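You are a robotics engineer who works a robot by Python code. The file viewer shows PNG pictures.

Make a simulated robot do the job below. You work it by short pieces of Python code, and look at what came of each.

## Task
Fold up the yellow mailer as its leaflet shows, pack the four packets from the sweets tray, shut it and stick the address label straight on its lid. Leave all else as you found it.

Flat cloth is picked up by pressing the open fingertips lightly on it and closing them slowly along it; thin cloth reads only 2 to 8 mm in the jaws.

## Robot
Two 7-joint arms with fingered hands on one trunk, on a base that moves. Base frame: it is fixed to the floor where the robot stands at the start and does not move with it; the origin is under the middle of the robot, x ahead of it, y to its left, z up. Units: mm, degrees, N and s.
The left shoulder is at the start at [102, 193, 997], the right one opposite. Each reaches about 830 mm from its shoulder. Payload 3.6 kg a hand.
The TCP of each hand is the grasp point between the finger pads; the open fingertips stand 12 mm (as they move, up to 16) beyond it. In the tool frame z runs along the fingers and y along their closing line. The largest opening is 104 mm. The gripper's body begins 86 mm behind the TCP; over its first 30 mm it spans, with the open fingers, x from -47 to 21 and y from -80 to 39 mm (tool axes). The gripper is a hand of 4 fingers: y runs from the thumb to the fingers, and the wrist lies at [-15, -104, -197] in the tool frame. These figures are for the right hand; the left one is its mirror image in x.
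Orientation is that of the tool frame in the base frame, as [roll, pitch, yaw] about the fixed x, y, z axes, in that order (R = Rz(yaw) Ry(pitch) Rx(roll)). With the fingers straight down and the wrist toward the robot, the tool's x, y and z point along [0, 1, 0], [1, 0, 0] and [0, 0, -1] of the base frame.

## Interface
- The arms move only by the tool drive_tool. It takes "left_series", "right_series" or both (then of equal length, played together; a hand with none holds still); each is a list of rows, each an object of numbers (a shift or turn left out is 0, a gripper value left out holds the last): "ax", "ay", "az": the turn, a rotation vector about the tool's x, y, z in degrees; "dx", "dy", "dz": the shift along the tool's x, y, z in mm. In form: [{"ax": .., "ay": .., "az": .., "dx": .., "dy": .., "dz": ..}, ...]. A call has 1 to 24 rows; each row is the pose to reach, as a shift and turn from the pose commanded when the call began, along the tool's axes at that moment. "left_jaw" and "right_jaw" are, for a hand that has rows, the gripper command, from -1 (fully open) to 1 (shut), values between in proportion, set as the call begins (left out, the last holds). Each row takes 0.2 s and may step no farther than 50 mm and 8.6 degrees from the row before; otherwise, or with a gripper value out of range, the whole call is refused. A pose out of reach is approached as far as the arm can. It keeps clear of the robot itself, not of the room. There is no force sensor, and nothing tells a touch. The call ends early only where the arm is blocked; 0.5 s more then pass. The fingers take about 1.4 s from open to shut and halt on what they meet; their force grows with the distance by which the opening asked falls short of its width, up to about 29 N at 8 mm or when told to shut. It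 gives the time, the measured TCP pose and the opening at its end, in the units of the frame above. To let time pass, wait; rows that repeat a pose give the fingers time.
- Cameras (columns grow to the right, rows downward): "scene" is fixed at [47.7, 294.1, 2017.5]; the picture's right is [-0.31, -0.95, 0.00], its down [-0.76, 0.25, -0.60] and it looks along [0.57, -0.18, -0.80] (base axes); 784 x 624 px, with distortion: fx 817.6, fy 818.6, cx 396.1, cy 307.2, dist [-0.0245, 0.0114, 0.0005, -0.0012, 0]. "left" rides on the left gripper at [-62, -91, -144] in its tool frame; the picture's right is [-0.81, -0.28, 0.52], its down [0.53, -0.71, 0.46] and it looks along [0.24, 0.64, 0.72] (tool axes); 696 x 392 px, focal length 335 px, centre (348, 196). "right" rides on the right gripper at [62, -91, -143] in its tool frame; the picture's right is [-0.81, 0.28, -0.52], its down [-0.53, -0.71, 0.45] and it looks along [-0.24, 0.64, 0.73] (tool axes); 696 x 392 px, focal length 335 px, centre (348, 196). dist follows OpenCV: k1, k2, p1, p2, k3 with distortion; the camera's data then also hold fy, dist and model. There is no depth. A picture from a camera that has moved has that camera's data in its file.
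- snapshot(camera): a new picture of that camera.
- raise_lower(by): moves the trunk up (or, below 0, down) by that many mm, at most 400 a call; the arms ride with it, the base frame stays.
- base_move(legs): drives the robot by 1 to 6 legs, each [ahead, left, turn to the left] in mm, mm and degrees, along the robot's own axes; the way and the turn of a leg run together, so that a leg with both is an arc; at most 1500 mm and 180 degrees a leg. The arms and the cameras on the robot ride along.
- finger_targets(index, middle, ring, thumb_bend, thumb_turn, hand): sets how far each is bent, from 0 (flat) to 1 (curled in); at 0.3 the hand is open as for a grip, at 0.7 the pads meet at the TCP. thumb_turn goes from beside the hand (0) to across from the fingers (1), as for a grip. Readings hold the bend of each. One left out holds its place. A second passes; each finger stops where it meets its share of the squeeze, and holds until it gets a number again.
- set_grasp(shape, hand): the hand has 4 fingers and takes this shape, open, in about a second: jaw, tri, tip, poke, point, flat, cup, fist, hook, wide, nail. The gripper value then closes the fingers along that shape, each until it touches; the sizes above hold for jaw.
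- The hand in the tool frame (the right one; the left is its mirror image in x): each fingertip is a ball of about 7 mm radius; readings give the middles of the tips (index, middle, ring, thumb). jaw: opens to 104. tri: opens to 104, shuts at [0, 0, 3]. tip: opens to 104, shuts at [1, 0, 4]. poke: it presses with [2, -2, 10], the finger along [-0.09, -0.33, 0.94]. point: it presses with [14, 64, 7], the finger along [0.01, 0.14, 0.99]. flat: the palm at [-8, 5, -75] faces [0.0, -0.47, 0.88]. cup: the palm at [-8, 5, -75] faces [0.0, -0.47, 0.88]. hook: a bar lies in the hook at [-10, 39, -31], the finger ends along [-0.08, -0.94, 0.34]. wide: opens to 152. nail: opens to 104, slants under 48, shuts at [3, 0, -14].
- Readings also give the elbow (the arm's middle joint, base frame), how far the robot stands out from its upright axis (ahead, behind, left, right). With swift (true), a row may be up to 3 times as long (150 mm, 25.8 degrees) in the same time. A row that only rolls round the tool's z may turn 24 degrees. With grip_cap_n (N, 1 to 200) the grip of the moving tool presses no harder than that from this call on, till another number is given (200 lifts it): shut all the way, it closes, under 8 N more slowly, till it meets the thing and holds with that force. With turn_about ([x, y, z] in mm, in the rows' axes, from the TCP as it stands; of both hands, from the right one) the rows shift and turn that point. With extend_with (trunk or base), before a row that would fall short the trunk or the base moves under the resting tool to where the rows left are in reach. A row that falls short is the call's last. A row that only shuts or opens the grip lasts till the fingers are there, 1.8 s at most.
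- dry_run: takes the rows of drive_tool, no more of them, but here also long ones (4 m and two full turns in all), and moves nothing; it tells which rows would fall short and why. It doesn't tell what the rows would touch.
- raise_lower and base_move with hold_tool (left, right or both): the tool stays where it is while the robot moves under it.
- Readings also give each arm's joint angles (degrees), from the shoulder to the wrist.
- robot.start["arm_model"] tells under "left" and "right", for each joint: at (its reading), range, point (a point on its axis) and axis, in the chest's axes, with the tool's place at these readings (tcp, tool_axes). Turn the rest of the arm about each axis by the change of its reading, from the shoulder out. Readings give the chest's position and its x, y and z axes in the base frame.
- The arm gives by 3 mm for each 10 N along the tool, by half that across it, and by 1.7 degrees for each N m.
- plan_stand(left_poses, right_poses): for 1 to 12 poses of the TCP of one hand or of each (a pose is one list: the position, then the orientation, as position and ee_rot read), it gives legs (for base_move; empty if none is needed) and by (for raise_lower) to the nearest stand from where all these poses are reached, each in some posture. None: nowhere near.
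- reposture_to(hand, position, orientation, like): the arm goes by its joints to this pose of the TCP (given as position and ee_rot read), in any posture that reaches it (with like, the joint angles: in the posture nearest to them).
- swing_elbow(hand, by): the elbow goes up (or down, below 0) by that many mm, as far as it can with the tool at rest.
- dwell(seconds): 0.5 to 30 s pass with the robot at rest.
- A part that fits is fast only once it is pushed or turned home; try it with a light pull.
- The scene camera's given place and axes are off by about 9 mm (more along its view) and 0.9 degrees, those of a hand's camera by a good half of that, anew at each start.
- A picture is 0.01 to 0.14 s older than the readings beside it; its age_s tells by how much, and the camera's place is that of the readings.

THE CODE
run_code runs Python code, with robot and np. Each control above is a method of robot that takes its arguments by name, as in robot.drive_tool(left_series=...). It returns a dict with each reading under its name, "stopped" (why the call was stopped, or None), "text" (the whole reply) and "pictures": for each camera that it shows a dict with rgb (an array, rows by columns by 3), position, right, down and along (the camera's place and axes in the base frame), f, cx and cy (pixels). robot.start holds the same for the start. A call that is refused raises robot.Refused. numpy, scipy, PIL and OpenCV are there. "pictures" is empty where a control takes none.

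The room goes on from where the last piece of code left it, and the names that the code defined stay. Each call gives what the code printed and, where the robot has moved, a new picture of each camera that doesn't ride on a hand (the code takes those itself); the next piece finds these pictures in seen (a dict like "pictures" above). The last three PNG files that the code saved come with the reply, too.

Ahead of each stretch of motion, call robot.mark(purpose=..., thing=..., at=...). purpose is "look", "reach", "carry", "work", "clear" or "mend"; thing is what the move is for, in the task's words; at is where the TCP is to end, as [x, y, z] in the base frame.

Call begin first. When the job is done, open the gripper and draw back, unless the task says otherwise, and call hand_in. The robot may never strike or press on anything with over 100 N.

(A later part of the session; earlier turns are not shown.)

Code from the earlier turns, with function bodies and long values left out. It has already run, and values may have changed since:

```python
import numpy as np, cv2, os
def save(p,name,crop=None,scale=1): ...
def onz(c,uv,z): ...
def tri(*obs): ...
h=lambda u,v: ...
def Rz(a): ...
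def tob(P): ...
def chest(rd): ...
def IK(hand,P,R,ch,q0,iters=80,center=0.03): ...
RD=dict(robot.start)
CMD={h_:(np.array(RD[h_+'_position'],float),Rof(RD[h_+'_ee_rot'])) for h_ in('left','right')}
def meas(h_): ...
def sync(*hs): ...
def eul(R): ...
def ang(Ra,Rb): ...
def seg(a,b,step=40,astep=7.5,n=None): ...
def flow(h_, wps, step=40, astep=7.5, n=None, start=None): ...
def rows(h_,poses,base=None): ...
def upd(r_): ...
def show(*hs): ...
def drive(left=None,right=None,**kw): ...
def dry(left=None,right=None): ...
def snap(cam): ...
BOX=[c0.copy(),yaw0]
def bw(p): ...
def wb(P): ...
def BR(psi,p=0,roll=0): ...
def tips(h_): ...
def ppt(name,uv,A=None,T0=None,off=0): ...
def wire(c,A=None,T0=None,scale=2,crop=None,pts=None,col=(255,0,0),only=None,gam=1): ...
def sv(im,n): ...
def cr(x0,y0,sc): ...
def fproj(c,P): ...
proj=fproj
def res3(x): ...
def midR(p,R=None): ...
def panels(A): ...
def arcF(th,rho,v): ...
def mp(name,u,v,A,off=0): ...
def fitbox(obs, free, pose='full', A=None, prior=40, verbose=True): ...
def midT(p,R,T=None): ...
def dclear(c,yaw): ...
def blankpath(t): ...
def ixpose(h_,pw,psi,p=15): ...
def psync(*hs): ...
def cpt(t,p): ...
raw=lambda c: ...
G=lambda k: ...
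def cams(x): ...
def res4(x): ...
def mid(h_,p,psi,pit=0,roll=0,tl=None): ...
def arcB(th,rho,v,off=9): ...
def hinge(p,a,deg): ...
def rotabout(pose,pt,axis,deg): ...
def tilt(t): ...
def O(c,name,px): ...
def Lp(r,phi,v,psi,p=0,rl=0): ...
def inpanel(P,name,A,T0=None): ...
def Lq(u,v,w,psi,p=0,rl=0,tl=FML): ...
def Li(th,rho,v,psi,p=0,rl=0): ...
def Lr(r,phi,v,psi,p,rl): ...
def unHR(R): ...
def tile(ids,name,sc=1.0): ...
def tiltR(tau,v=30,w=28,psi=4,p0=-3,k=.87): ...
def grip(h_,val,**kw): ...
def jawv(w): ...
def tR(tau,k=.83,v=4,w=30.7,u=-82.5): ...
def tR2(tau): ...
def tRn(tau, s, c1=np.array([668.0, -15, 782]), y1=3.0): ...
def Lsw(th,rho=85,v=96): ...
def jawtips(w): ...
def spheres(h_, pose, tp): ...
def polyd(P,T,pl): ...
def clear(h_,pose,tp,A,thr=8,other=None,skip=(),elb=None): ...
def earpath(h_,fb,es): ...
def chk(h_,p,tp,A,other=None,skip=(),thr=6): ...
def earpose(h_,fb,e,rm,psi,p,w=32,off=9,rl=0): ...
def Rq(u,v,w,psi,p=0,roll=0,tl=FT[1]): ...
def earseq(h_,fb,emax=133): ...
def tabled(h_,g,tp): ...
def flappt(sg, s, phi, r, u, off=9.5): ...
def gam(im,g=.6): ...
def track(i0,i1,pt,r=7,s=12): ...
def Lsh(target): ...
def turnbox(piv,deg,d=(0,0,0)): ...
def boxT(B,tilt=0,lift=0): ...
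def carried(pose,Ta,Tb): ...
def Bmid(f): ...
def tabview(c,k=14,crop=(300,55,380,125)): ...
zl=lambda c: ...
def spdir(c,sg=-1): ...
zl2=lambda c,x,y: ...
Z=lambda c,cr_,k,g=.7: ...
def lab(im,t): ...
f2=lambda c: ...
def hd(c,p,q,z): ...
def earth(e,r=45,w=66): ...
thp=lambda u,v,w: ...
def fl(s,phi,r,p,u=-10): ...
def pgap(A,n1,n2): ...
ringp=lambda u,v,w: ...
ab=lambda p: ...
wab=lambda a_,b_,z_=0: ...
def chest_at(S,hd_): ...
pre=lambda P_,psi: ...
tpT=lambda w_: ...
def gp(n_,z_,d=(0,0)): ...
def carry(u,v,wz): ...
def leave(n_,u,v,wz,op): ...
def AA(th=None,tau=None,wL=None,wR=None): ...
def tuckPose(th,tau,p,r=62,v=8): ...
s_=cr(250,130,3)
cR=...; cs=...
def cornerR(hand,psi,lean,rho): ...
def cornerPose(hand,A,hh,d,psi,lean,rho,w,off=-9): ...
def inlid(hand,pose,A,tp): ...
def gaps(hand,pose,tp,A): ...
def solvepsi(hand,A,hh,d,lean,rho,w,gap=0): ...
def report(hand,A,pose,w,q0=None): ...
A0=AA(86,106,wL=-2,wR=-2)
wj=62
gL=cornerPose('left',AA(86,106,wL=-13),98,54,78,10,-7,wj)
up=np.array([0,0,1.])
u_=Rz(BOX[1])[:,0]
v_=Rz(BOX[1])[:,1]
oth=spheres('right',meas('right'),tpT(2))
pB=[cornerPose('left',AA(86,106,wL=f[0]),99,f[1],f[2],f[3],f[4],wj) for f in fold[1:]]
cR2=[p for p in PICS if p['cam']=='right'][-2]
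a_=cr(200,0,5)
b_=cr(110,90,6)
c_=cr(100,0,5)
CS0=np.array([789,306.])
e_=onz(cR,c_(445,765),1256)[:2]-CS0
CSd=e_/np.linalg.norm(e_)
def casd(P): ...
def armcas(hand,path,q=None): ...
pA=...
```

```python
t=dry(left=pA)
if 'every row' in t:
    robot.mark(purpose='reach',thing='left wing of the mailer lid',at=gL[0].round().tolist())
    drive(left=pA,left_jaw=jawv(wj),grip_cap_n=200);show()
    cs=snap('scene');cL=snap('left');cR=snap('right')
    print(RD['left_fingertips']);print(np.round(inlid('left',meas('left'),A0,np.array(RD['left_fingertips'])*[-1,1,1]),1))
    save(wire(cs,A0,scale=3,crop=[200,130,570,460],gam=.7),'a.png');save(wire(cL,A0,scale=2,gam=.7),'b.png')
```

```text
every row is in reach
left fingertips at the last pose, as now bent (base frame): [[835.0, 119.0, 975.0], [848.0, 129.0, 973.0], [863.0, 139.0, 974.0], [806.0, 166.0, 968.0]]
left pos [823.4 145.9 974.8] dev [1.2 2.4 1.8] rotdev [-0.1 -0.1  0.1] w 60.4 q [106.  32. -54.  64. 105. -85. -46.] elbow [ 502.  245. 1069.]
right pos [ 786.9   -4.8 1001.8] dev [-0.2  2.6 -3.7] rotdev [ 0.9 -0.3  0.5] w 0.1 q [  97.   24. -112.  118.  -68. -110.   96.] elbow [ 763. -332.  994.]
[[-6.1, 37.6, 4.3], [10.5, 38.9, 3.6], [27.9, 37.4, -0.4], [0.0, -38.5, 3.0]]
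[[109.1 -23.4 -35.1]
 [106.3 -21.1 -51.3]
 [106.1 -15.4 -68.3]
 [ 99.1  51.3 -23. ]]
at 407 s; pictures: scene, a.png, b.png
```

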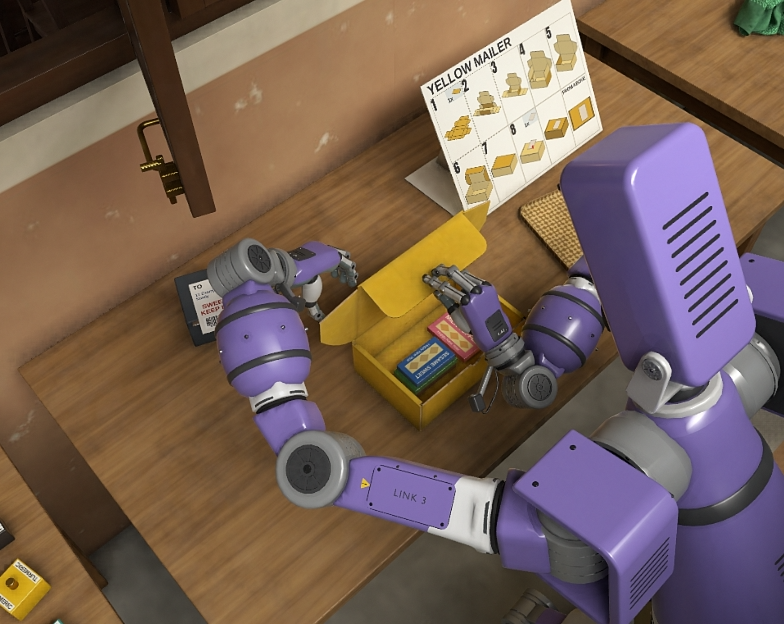

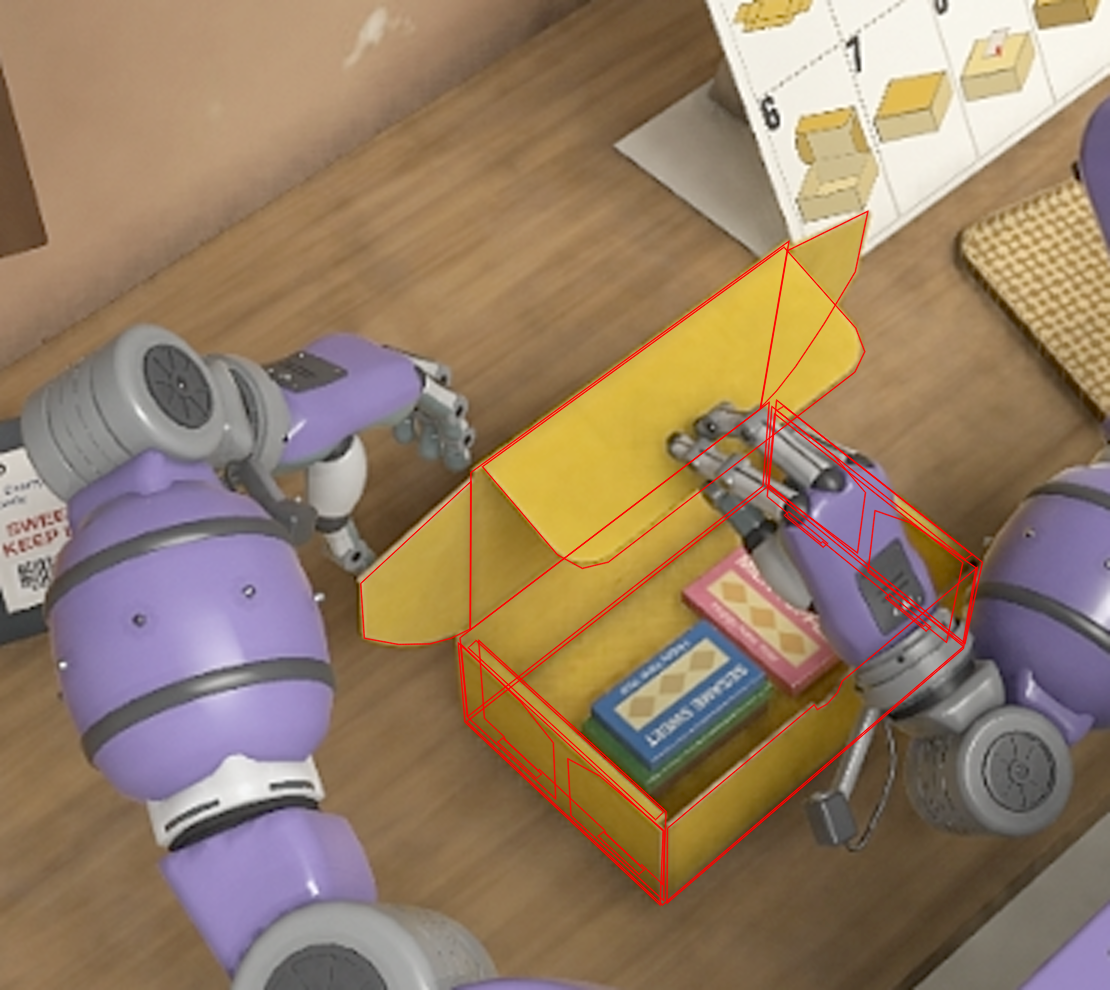

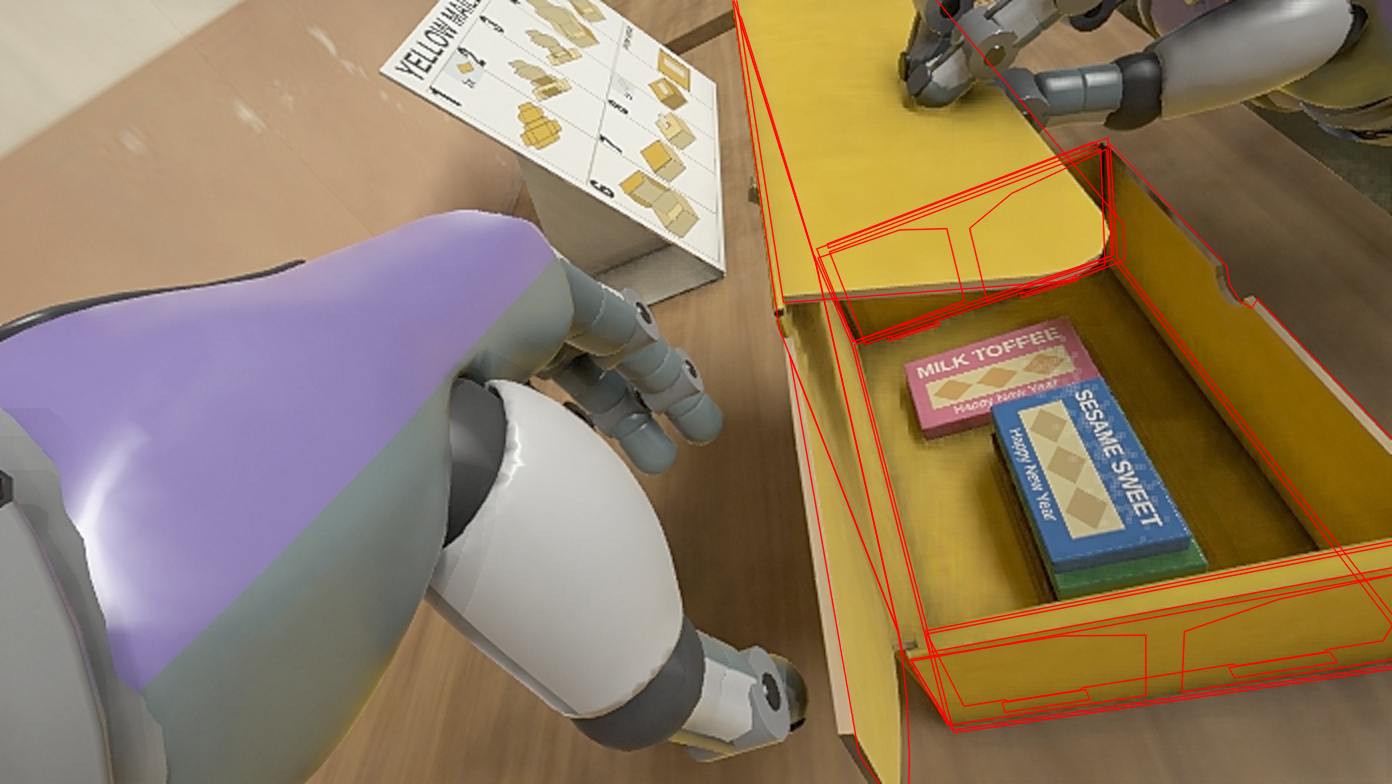

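```python
psync('left')
robot.mark(purpose='work',thing='left wing of the mailer lid',at=pB[-1][0].round().tolist())
drive(left=pB);show()
cs=snap('scene');cL=snap('left');cR=snap('right');A=AA(86,106,wL=98,wR=-2)
print(np.round(inlid('left',meas('left'),A0,np.array(RD['left_fingertips'])*[-1,1,1]),1))
save(wire(cs,A,scale=3,crop=[200,130,570,460],gam=.7),'a.png');save(wire(cL,A,scale=2,gam=.7),'b.png');save(wire(cR,A,scale=2,gam=.7),'c.png')
```

```text
left pos [792.6  96.3 972.5] dev [-0.1 -1.  -0.5] rotdev [-0.1 -0.1  0.1] w 63.8 q [ 94.  52. -56. 108.  82. -52.  19.] elbow [ 399.  290. 1042.]
right pos [ 787.2   -4.7 1001.6] dev [ 0.1  2.7 -3.9] rotdev [ 1.  -0.5  0.3] w 0.1 q [  97.   24. -112.  119.  -68. -110.   96.] elbow [ 765. -332.  994.]
[[113.6 -44.  -10.7]
 [108.4 -32.3 -21.3]
 [105.4 -17.1 -30.4]
 [ 98.    1.9  50.5]]
at 409 s; pictures: scene, a.png, b.png, c.png
```

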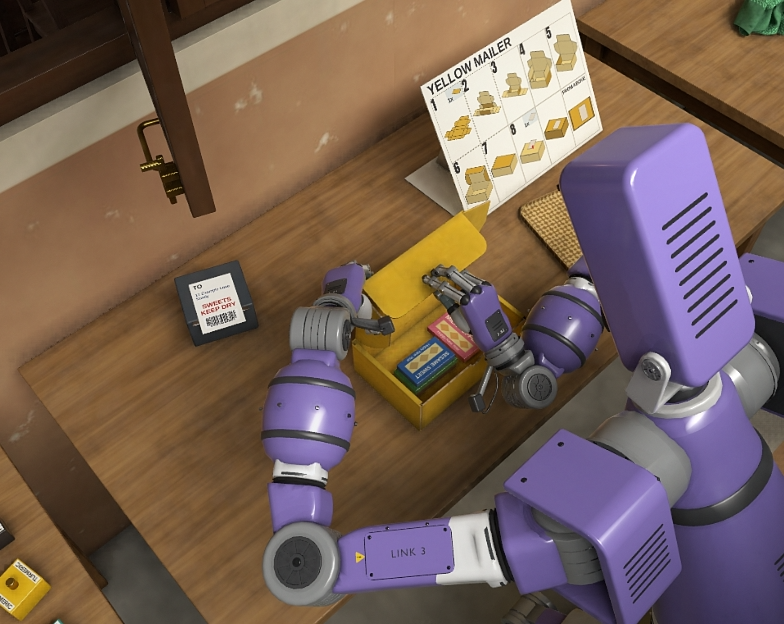

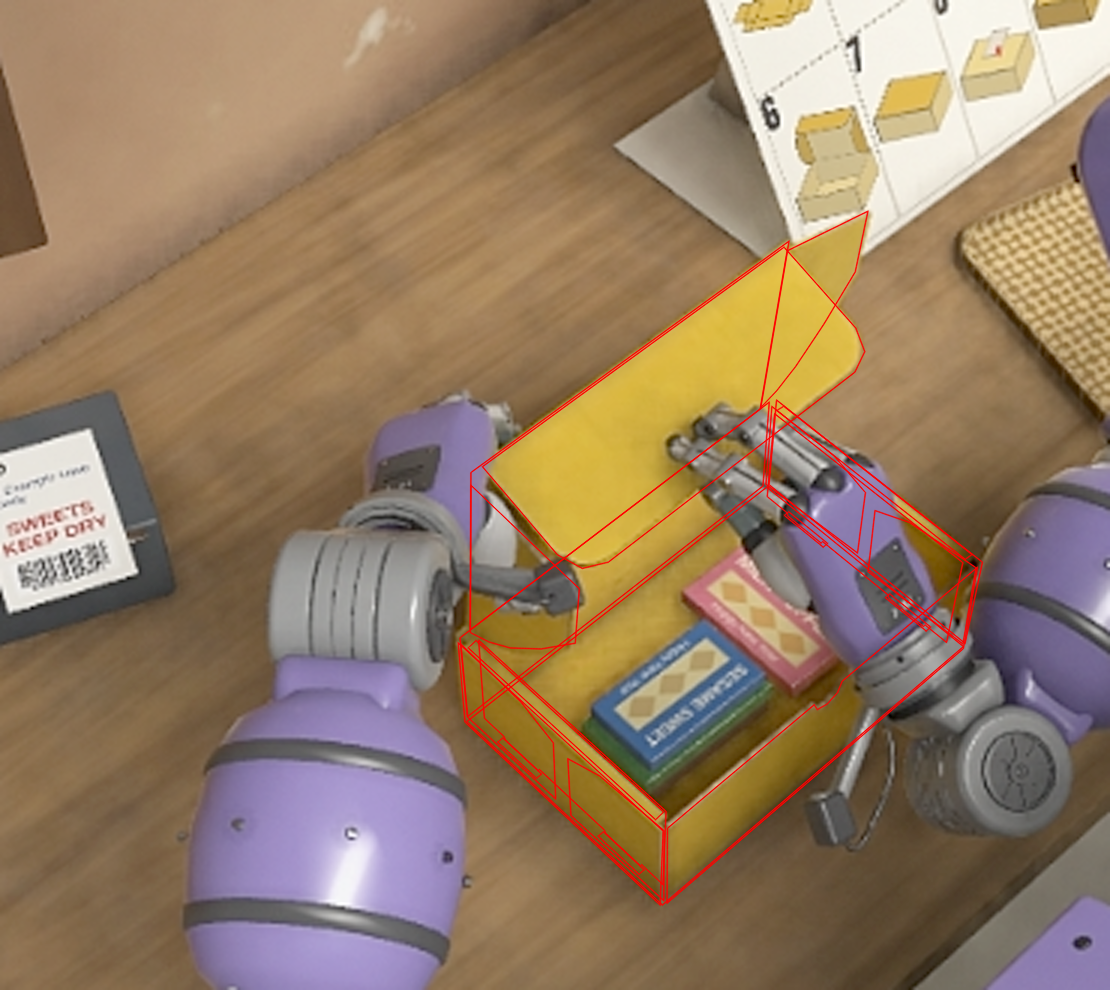

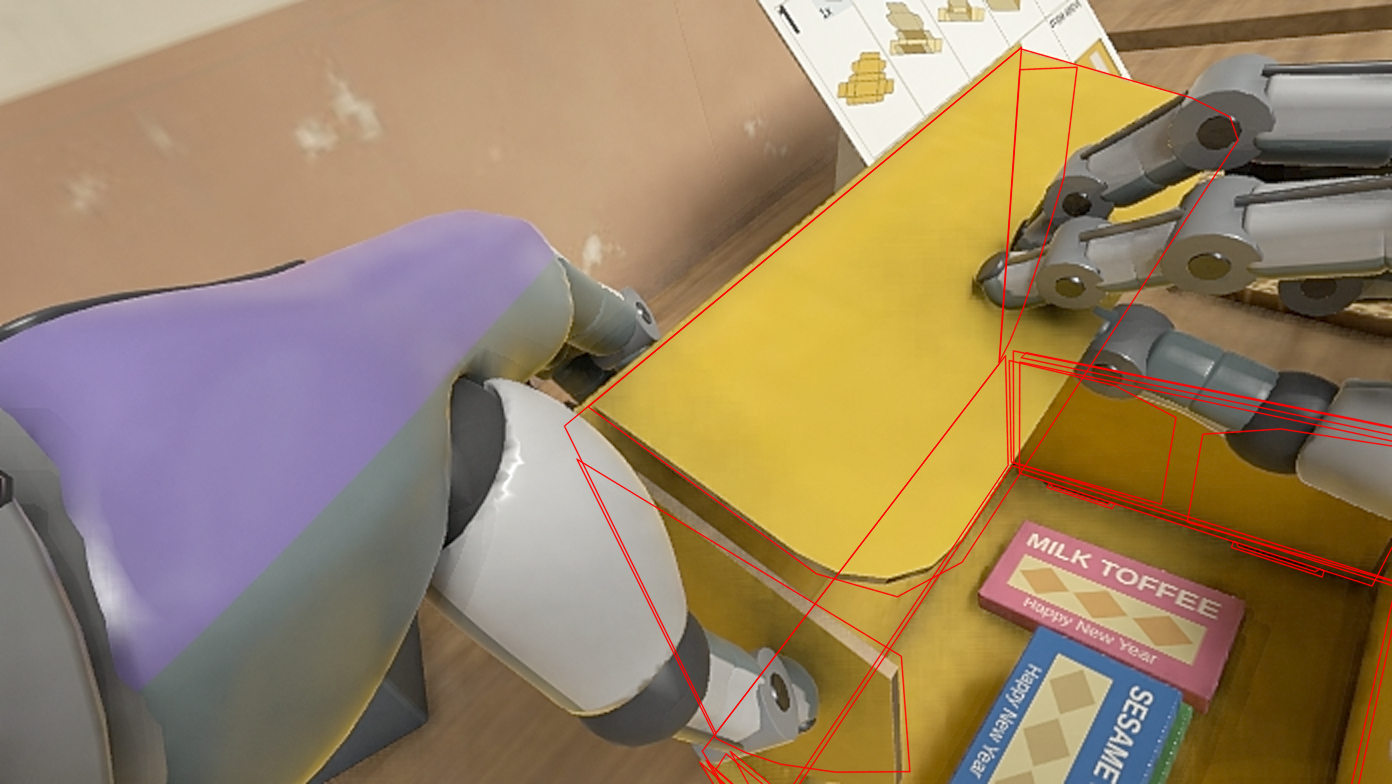

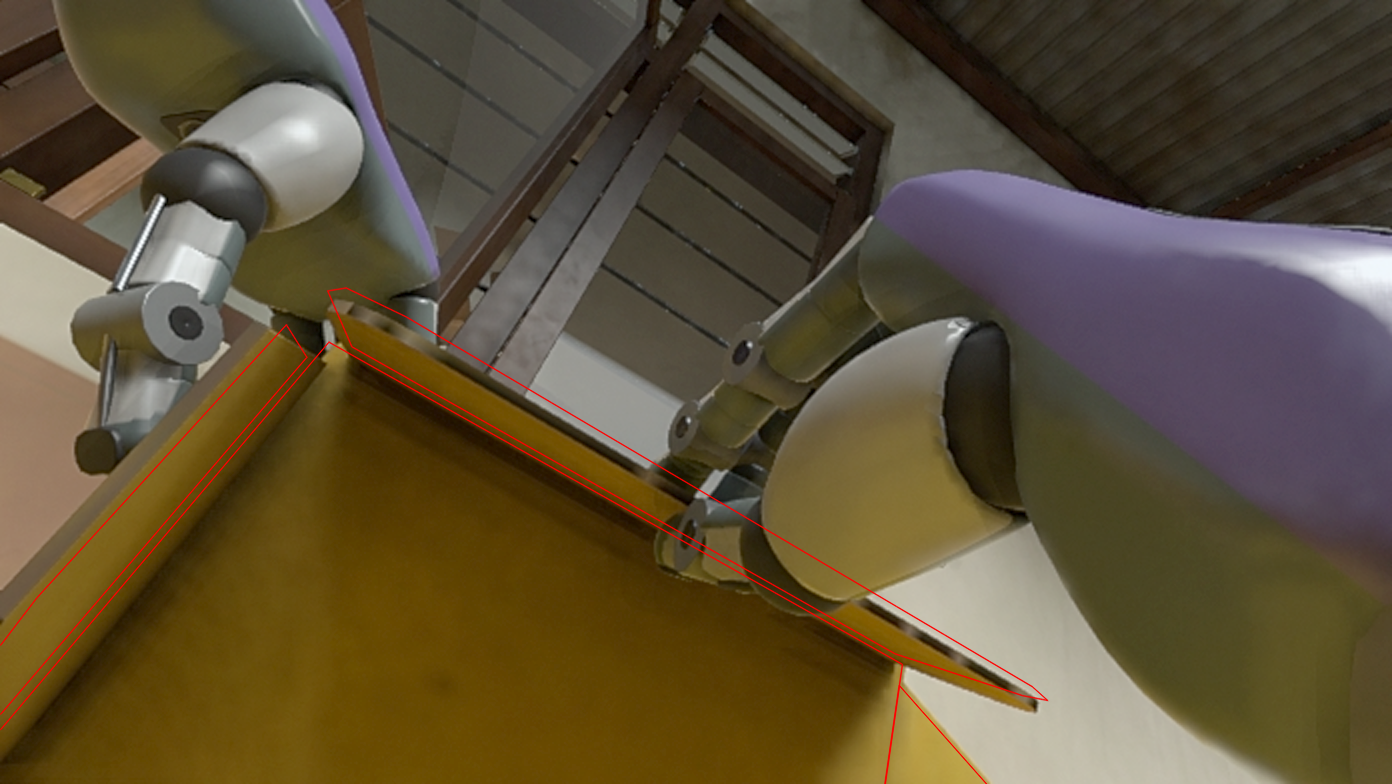

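```python
def tpR(w_):
    t=tpT(w_);return t
foldR=[(-13,54,78,10,-7),(0,54,76,11,-6),(12,54,70,12,-5),(24,54,62,14,-4),(36,53,55,16,-3),(48,52,48,18,-2),(60,50,43,20,-1),(72,48,40,22,0),(83,47,38,23,0),(92,46,37,24,0),(99,45,37,24,0)]
pBR=[cornerPose('right',AA(86,68,wR=f[0]),99,f[1],f[2],f[3],f[4],wj) for f in foldR];gR=pBR[0];pBR=pBR[1:]
for f,g in zip(foldR[1:],pBR): print(f[0],clear('right',g,tpT(wj),AA(86,68,wL=97,wR=f[0]),thr=8), np.round(inlid('right',g,AA(86),tpT(wj))[:2],0).tolist())
for th in(70,55,45,36):
    A=AA(th,68,wL=100,wR=100);rho=.5*(86-th);g=cornerPose('right',A,100+(86-th)*.2,44,43,24,rho,wj);N,C,Rr=spheres('right',g,tpT(wj))
    _,o=gaps('right',g,tpT(wj),A);ii=[i for i,n in enumerate(N) if n.startswith('ring')];print(th,{k:round(v[ii].min()) for k,v in o.items() if v[ii].min()<20})
psync('right');P0=CMD['right'][0]
pAR=flow('right',[(bw((-22,6,226)),BR(0,82)),(bw((-52,-40,250)),BR(12,58)),(bw((-15,-150,268)),cornerR('right',38,14,16)),(bw((78,-184,256)),cornerR('right',54,14,0)),(gR[0]+up*40+u_*3-v_*16,cornerR('right',66,15,-3)),gR],step=36)
othL=spheres('left',meas('left'),jawtips(wj))
for g in pAR: print(np.round(wb(g[0])),clear('right',g,tpT(wj),AA(86,68,wL=97,wR=-2),thr=14,other=othL))
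dry(right=pAR)
```

```text
0 ['wR:thumb -0'] [[110.0, -22.0, -22.0], [106.0, -17.0, -38.0]]
12 ['wR:thumb -0'] [[110.0, -19.0, -19.0], [106.0, -13.0, -34.0]]
24 ['wR:thumb -0'] [[111.0, -17.0, -18.0], [107.0, -9.0, -32.0]]
36 ['lid:indextip 7', 'wR:thumb -0'] [[112.0, -17.0, -16.0], [107.0, -7.0, -29.0]]
48 ['lid:indextip 6', 'wR:thumb -0'] [[112.0, -17.0, -15.0], [107.0, -6.0, -26.0]]
60 ['lid:indextip 4', 'wR:thumb -0'] [[113.0, -21.0, -13.0], [108.0, -9.0, -24.0]]
72 ['lid:indextip 3', 'wR:thumb -0'] [[115.0, -27.0, -12.0], [109.0, -15.0, -22.0]]
83 ['lid:indextip 2', 'wR:thumb -0'] [[115.0, -34.0, -11.0], [109.0, -21.0, -20.0]]
92 ['lid:indextip 2', 'wR:thumb -0'] [[115.0, -40.0, -11.0], [109.0, -27.0, -20.0]]
99 ['lid:indextip 2', 'wR:thumb -0'] [[115.0, -45.0, -11.0], [109.0, -33.0, -20.0]]
70 {'lid': 5, 'wR': 6}
55 {'lid': 8, 'wR': 10}
45 {'lid': 10, 'wR': 11}
36 {'lid': 11, 'wR': 12}
[-22.   6. 226.] ['tuck:middletip 4']
[-32.  -7. 233.] ['tuck:middletip 10']
[-41. -19. 240.] []
[-48. -32. 247.] []
[-54. -45. 252.] []
[-57. -62. 256.] []
[-56. -83. 260.] []
[ -51. -104.  263.] []
[ -42. -123.  266.] []
[ -29. -140.  267.] ['tuck:indextip 14']
[ -13. -151.  268.] []
[  21. -165.  266.] []
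[  61. -180.  261.] []
[  84. -181.  253.] []
[ 108. -150.  237.] ['wR:thumb 13']
[ 113. -137.  217.] ['wR:thumb 12']
[ 108. -129.  192.] ['wR:thumb 10']
right hand would fall short: row 3, 4, 5, 6, 7, 8, 9, 10, 11, 12, 13, 14, 15, 16, 17 (row 3: joint 4 at its end (1 is at the shoulder); short by 5.0 mm and 2.0 degrees; another posture of the arm reaches the last pose; with extend_with the robot looks for a place from which the rows are in reach)
right fingertips at the last pose, as now bent (base frame): [[922.0, -87.0, 970.0], [939.0, -82.0, 968.0], [969.0, -95.0, 1032.0], [934.0, -98.0, 967.0]]
at 409 s; pictures: scene
```

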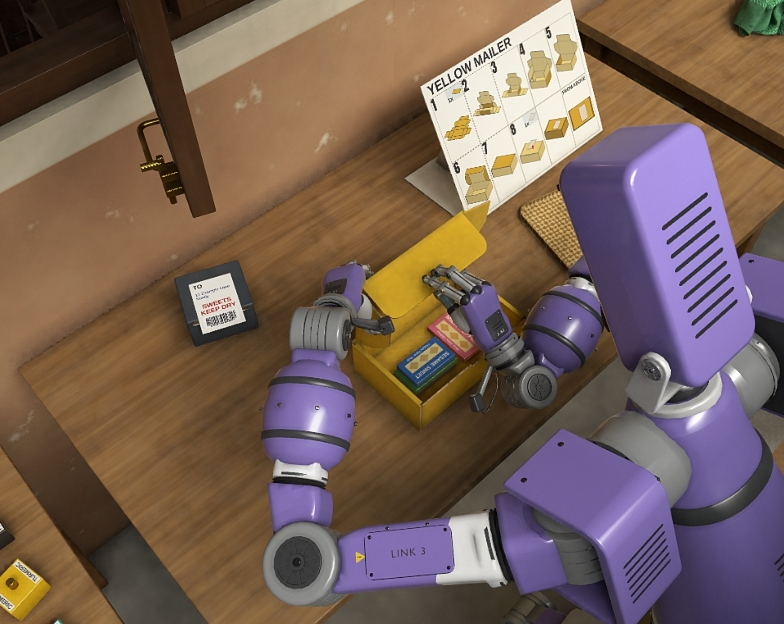

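```python
pAR=flow('right',[(bw((4,10,250)),BR(-8,70)),(bw((-2,12,276)),BR(-12,52)),(bw((4,8,298)),BR(-8,32)),(bw((18,-40,306)),BR(8,13)),(bw((48,-130,290)),cornerR('right',38,10,2)),(bw((86,-174,258)),cornerR('right',56,14,0)),(gR[0]+up*40+u_*3-v_*16,cornerR('right',66,15,-3)),gR],step=36,astep=7.8)
q=RD['right_joint angles']
for g in pAR:
    q,e,pts=IK('right',*g,chest(RD),q,iters=40);print(np.round(wb(g[0])),clear('right',g,tpT(wj),AA(86,68,wL=97,wR=-2),thr=14,other=othL),np.round(q))
t=dry(right=pAR)
```

```text
[  9.   9. 233.] ['tuck:middletip 3'] [ 53.  19. -63. 125. -80. -70.  72.]
[  5.  10. 245.] ['tuck:middletip 13'] [ 46.   9. -55. 129. -75. -66.  56.]
[  2.  11. 257.] [] [ 47.   2. -54. 132. -68. -73.  44.]
[ -1.  12. 268.] [] [ 51.  -4. -52. 133. -62. -82.  34.]
[ -2.  12. 278.] [] [ 56. -10. -49. 134. -58. -91.  26.]
[ -0.  11. 288.] [] [  61.  -14.  -44.  134.  -50. -100.   19.]
[  3.   9. 296.] [] [  67.  -18.  -38.  132.  -44. -109.   14.]
[  6.   4. 300.] [] [  72.  -19.  -32.  130.  -37. -115.   10.]
[ 10. -10. 304.] [] [  75.  -23.  -21.  129.  -32. -115.   -1.]
[ 15. -29. 306.] [] [  85.  -11.  -19.  128.   -8. -115.   11.]
[ 20. -47. 306.] [] [125.  41. -67. 124.  60. -92.  67.]
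[ 26. -69. 304.] [] [126.  48. -68. 122.  68. -82.  56.]
[ 32. -92. 300.] [] [121.  53. -63. 118.  75. -76.  42.]
[  40. -115.  294.] [] [116.  55. -59. 112.  84. -73.  26.]
[  52. -136.  288.] [] [113.  56. -56. 105.  92. -72.  10.]
[  69. -158.  275.] [] [108.  55. -52.  96.  99. -73.  -7.]
[  85. -174.  259.] [] [104.  52. -48.  86. 103. -76. -22.]
[ 106. -153.  240.] [] [104.  44. -48.  76. 105. -80. -32.]
[ 113. -138.  217.] ['wR:thumb 12'] [105.  39. -50.  68. 106. -83. -41.]
[ 108. -129.  192.] ['wR:thumb 10'] [106.  36. -54.  63. 108. -86. -49.]
right hand would fall short: row 9, 10, 11, 12, 13, 14, 15, 16, 17, 18, 19, 20 (row 9: joint 2, 6 at its end (1 is at the shoulder); short by 6.0 mm and 3.0 degrees; another posture of the arm reaches the last pose; with extend_with the robot looks for a place from which the rows are in reach)
right fingertips at the last pose, as now bent (base frame): [[922.0, -87.0, 970.0], [939.0, -82.0, 968.0], [969.0, -95.0, 1032.0], [934.0, -98.0, 967.0]]
at 409 s; pictures: scene
```

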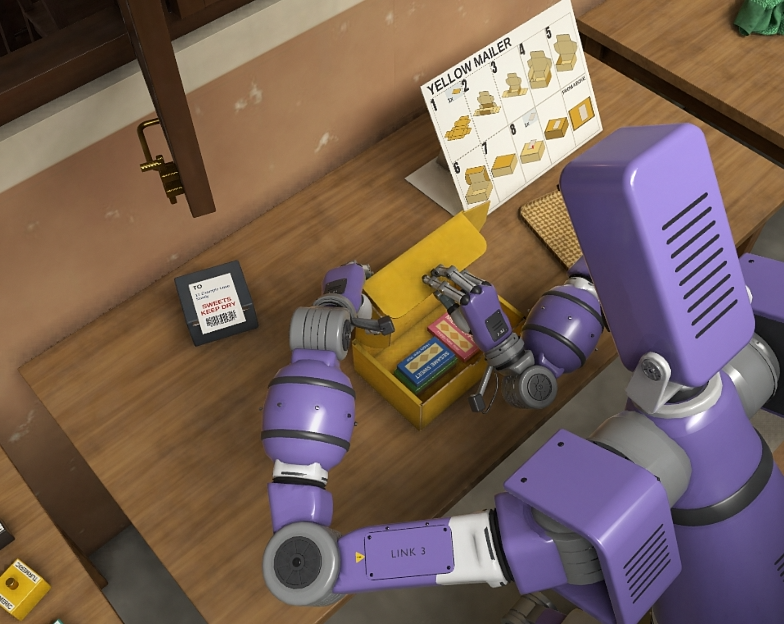

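```python
def quiet(**k):
    import io,contextlib
    with contextlib.redirect_stdout(io.StringIO()): return dry(**k)
tail=[(bw((48,-130,290)),cornerR('right',38,10,2)),(bw((86,-174,258)),cornerR('right',56,14,0)),(gR[0]+up*40+u_*3-v_*16,cornerR('right',66,15,-3)),gR]
cands={}
for nm,wp in {'a':[((8,10,250),0,70),((12,12,276),0,50),((20,10,298),2,30),((28,-36,308),14,12)],
 'b':[((8,18,250),4,70),((10,24,276),6,50),((16,20,298),8,30),((26,-30,308),18,12)],
 'c':[((10,10,250),0,68),((16,10,280),0,45),((24,8,300),4,26),((32,-36,310),16,10)],
 'd':[((6,22,250),8,70),((6,34,276),12,50),((12,30,298),16,30),((24,-26,308),24,12)]}.items():
    p=flow('right',[(bw(a),BR(b,c)) for a,b,c in wp]+tail,step=36,astep=7.8);cands[nm]=p
    t=quiet(right=p);print(nm,len(p),t.split('\n')[0][:170])
    print('   ',[(i,c) for i,g in enumerate(p) for c in [clear('right',g,tpT(wj),AA(86,68,wL=97,wR=-2),thr=8,other=othL)] if c])
```

```text
a 19 every row is in reach
    [(0, ['tuck:middletip 5']), (5, ['tuck:thumb 5']), (6, ['tuck:thumb 6'])]
b 19 every row is in reach
    [(0, ['tuck:middletip 4']), (6, ['tuck:thumb 8'])]
c 19 every row is in reach
    [(0, ['tuck:middletip 4']), (1, ['tuck:ring 7']), (5, ['tuck:thumb 4']), (6, ['tuck:thumb 3'])]
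d 19 every row is in reach
    [(0, ['tuck:middletip 3']), (1, ['tuck:ring 8'])]
at 409 s; pictures: scene
```

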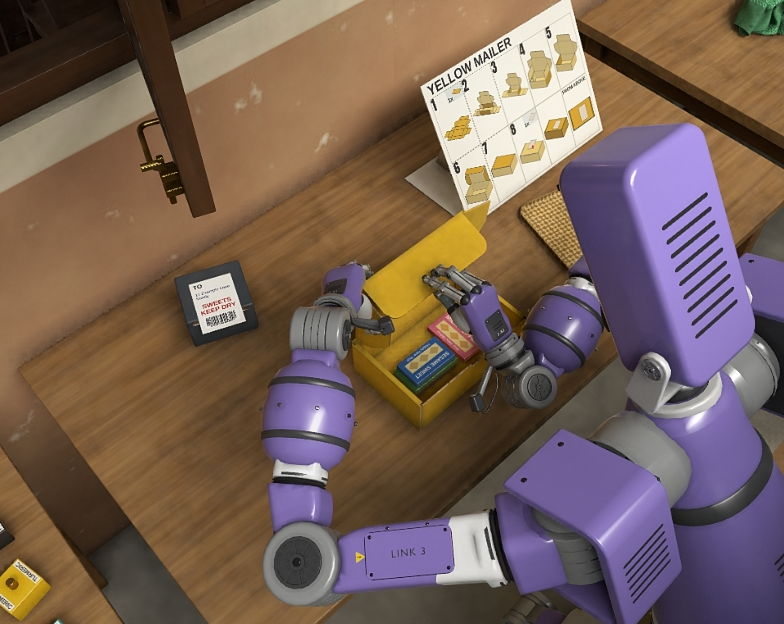

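```python
pAR=cands['d']
robot.mark(purpose='reach',thing='right wing of the mailer lid',at=gR[0].round().tolist())
drive(right=pAR[:-3],right_jaw=jawv(wj),grip_cap_n=200);show()
cs=snap('scene');cL=snap('left');cR=snap('right');A=AA(87,68,wL=97,wR=-2)
save(wire(cs,A,scale=3,crop=[250,130,620,460],gam=.7),'a.png');save(wire(cL,A,scale=2,gam=.7),'b.png');save(wire(cR,A,scale=2,gam=.7),'c.png')
```

```text
left pos [793.5  96.5 973.7] dev [ 0.8 -0.8  0.7] rotdev [ 0.  -0.1  0.2] w 62.2 q [ 95.  52. -56. 108.  82. -53.  19.] elbow [ 399.  290. 1042.]
right pos [ 934.3 -142.6 1039.2] dev [ 3.5 -2.5 -0.5] rotdev [ 0.   0.2 -0. ] w 61.0 q [100.  49. -40.  85. 100. -81. -23.] elbow [ 767. -461. 1067.]
at 413 s; pictures: scene, a.png, b.png, c.png
```

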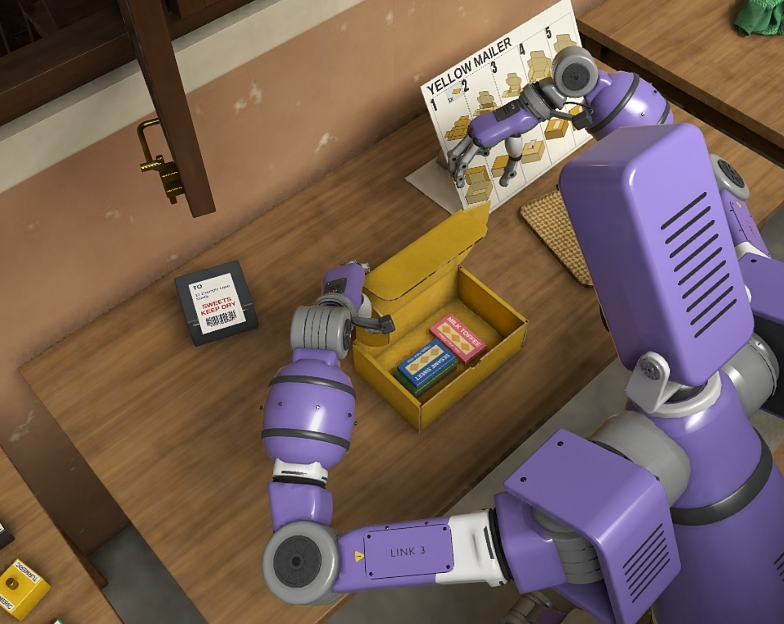

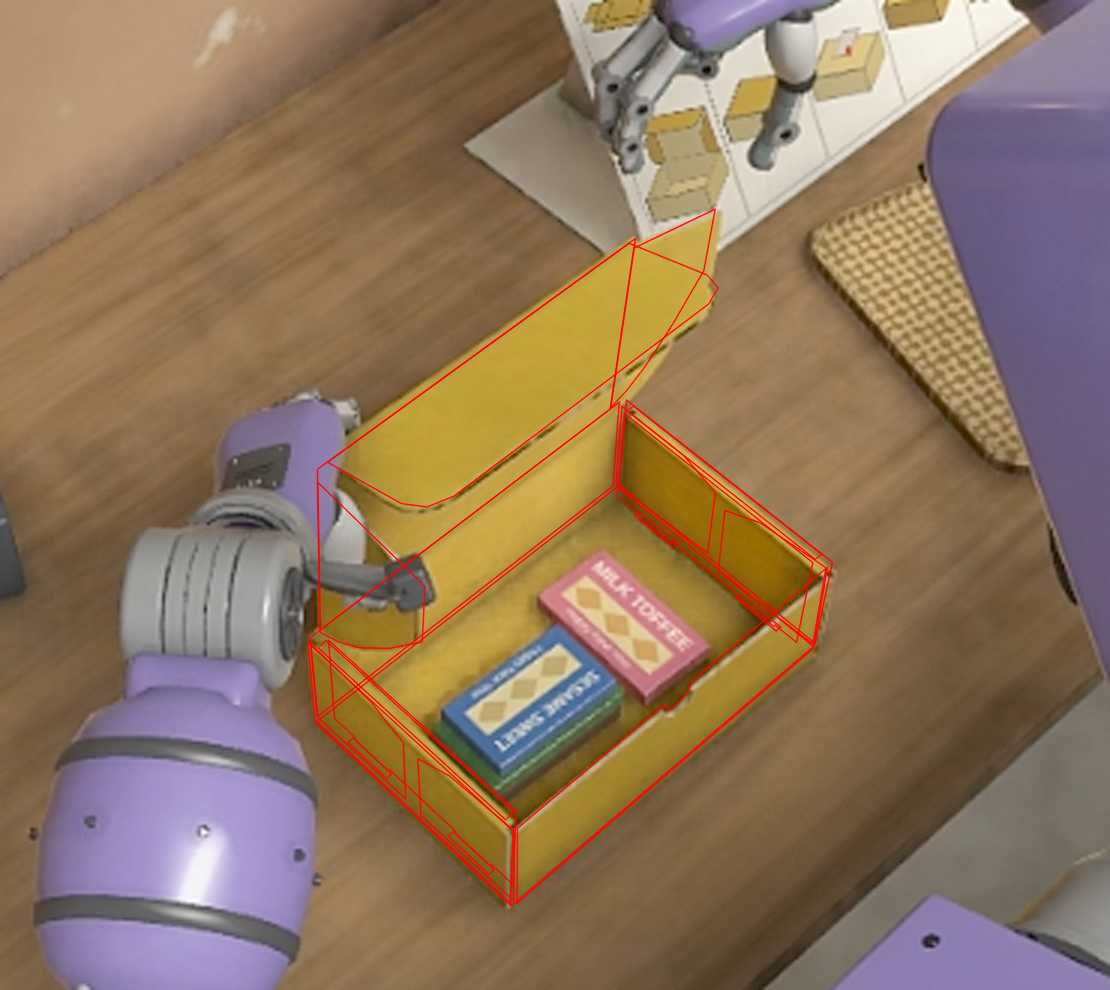

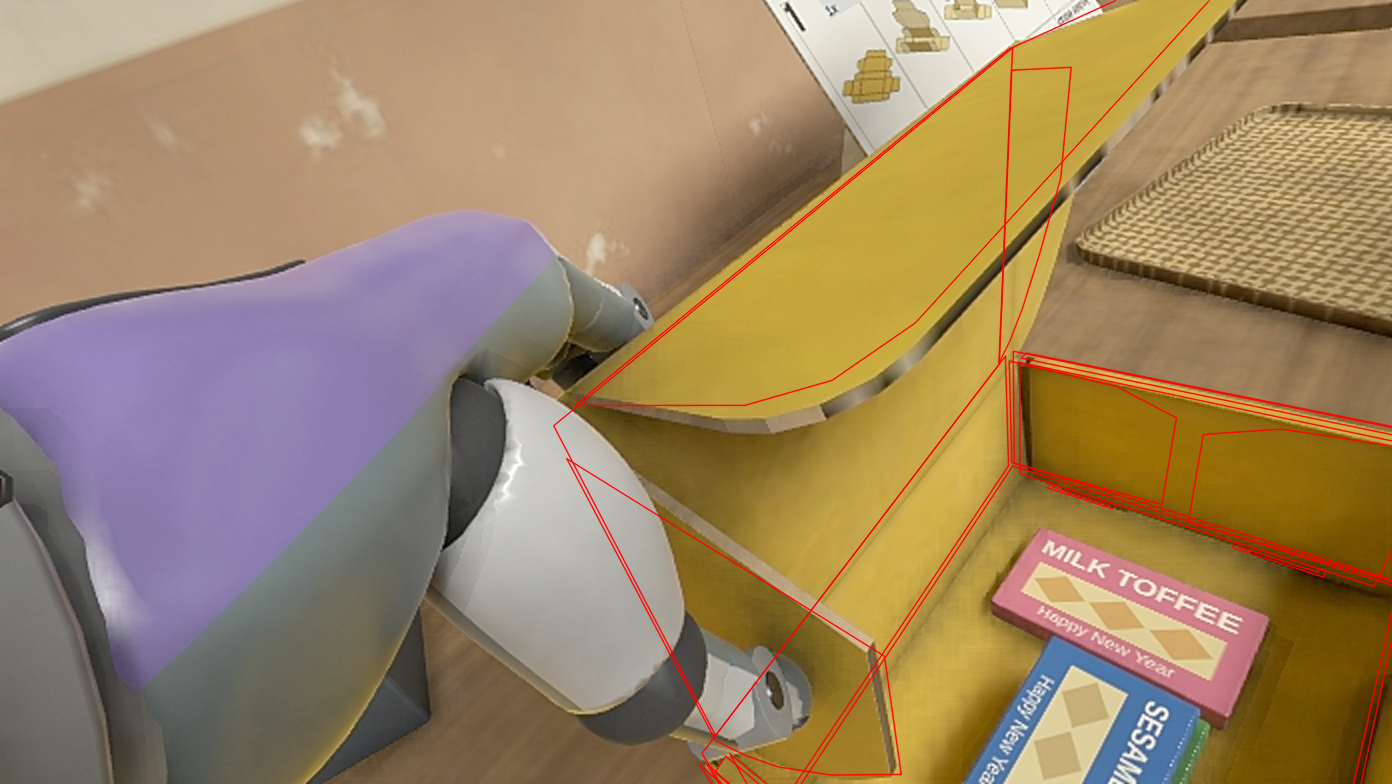

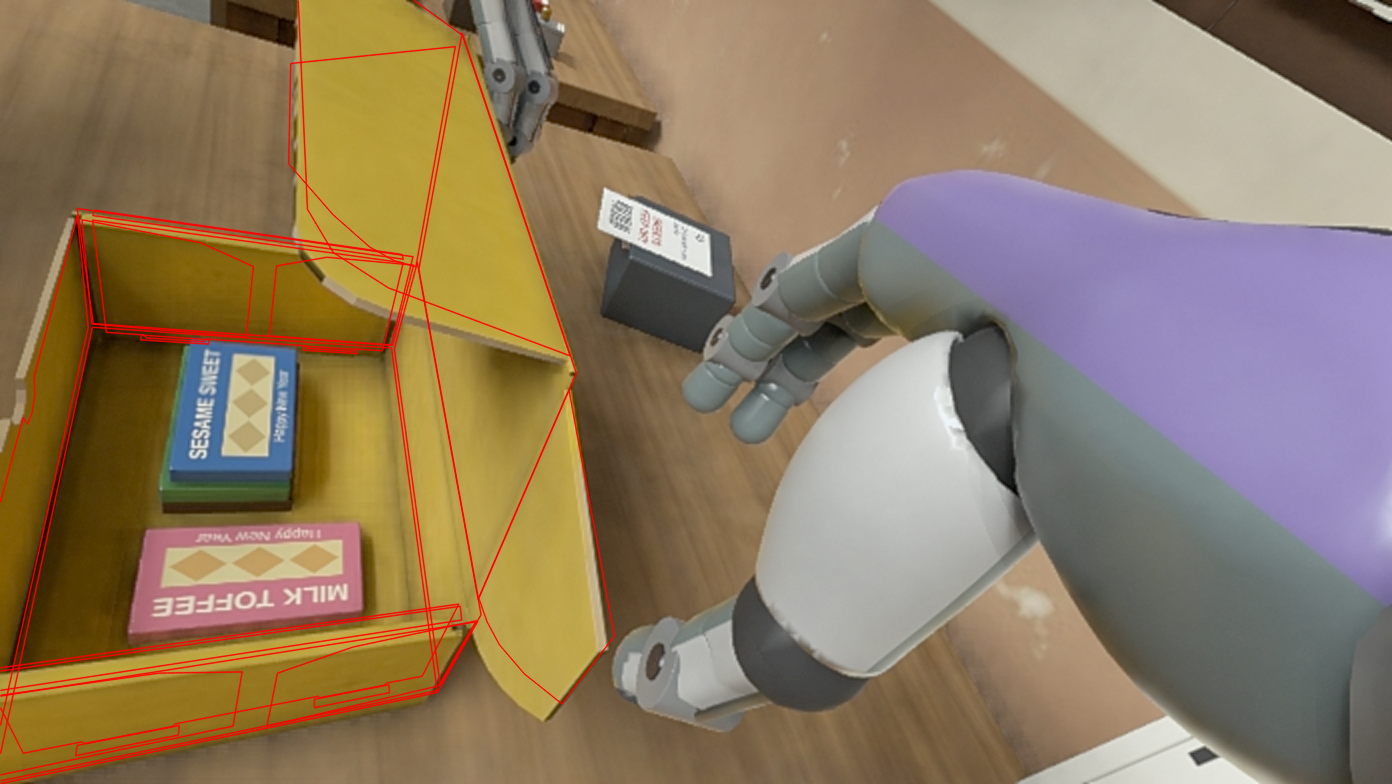

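```python
obs=[(cs,'F',(-162,122),s_(519,830)),(cs,'F',(-162,-122),s_(829,573)),(cs,'F',(-162,11),s_(668,712)),(cs,'F',(-162,-11),s_(692,688)),(cs,'wR',(283.5,-186),s_(720,213)),(cs,'sL',(81,206.5),s_(308,651)),
(cR,'wR',(283.5,-186),h(600,649)),(cR,'wR',(230,-186),h(546,719)),(cR,'lid',(315.5,-114.5),h(572,373)),(cR,'sR',(81,-206.5),h(464,631)),(cR,'F',(-162,122),h(75,219)),(cR,'F',(-162,11),h(22,379)),(cR,'F',(-162,-11),h(11,421)),(cR,'tuck',(374,-108.5),h(358,305)),
(cL,'wL',(283.5,186),h(876,642)),(cL,'tuck',(374,108.5),h(728,430)),(cL,'tuck',(392.5,90),h(828,418))]
a,T0,yaw=fitbox(obs,['lid','wL','wR','tuck'],pose='flat',A=A)
save(wire(cL,a,T0,scale=2,gam=.7),'b.png');save(wire(cR,a,T0,scale=2,gam=.7),'c.png')
```

```text
pos [776.  -20.9 779.3] roll,pitch [-0.4  0. ] yaw 23.32 {'lid': (1.2, 0.3), 'wL': (98.4, 0.7), 'wR': (-2.2, 0.7), 'tuck': (75.0, 1.0)}
res [ 2.2  2.4  1.1  1.   0.5  2.7  1.7  2.2  3.3  2.2  1.6  1.9  2.3  8.2  4.8  4.9 41. ]
at 413 s; pictures: b.png, c.png
```

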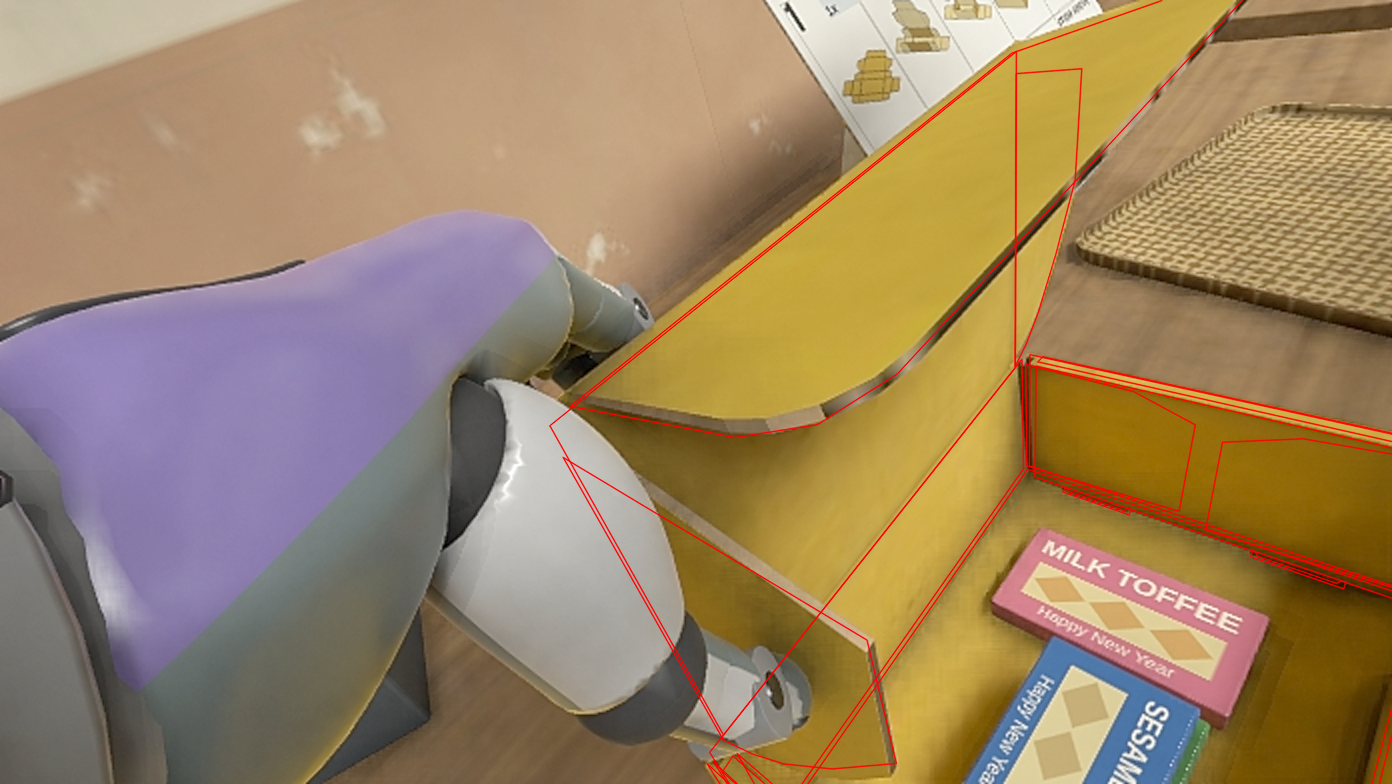

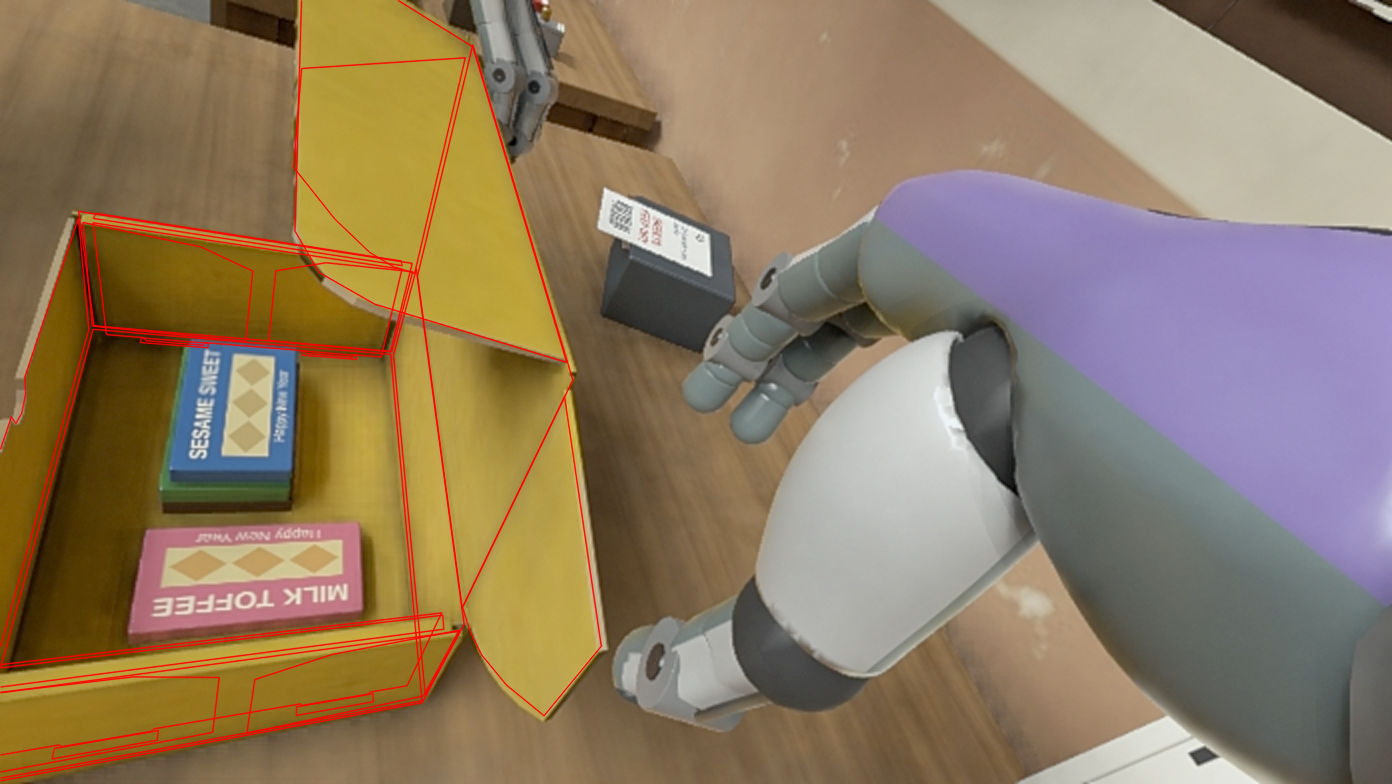

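```python
BOX[0]=np.array([776.5,-20.6,781.]);BOX[1]=23.7;u_=Rz(BOX[1])[:,0];v_=Rz(BOX[1])[:,1]
pBR=[cornerPose('right',AA(88,73,wR=f[0]),99,f[1],f[2],f[3],f[4],wj) for f in foldR];gR=pBR[0];pBR=pBR[1:]
psync('right')
p1=flow('right',[(gR[0]+up*40+u_*3-v_*16,cornerR('right',66,15,-3)),gR],step=30)
chk('right',p1,tpT(wj),AA(89,73,wL=97,wR=-2),thr=10)
t=dry(right=p1+pBR)
if 'every row' in t:
    drive(right=p1)
    robot.mark(purpose='work',thing='right wing of the mailer lid',at=pBR[-1][0].round().tolist())
    print(np.round(inlid('right',meas('right'),AA(89),np.array(RD['right_fingertips'])),1));psync('right')
    drive(right=pBR[:6]);show()
    cs=snap('scene');cL=snap('left');cR=snap('right');A=AA(88,73,wL=97,wR=60)
    save(wire(cs,A,scale=3,crop=[250,130,620,460],gam=.7),'a.png');save(wire(cL,A,scale=2,gam=.7),'b.png');save(wire(cR,A,scale=2,gam=.7),'c.png')
```

```text
row 1 ['wR:thumb 8']
 row 2 ['wR:thumb 9']
 row 3 ['wR:thumb 8']
every row is in reach
right fingertips at the last pose, as now bent (base frame): [[884.0, -46.0, 981.0], [900.0, -54.0, 975.0], [900.0, -120.0, 1013.0], [853.0, -114.0, 960.0]]
[[108.5 -26.6 -25.9]
 [105.4 -23.6 -43.4]
 [154.5  33.1 -56.8]
 [ 96.2  49.4 -17.8]]
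left pos [793.7  96.2 973.3] dev [ 1.  -1.1  0.3] rotdev [-0.1 -0.1  0.2] w 61.8 q [ 95.  52. -56. 108.  82. -52.  19.] elbow [ 399.  290. 1042.]
right pos [ 890.7 -107.2  974.6] dev [-0.6  0.4  1.4] rotdev [0.1 0.2 0.3] w 61.0 q [ 87.  53. -41. 103.  90. -63.   1.] elbow [ 744. -487. 1030.]
at 416 s; pictures: scene, a.png, b.png, c.png
```

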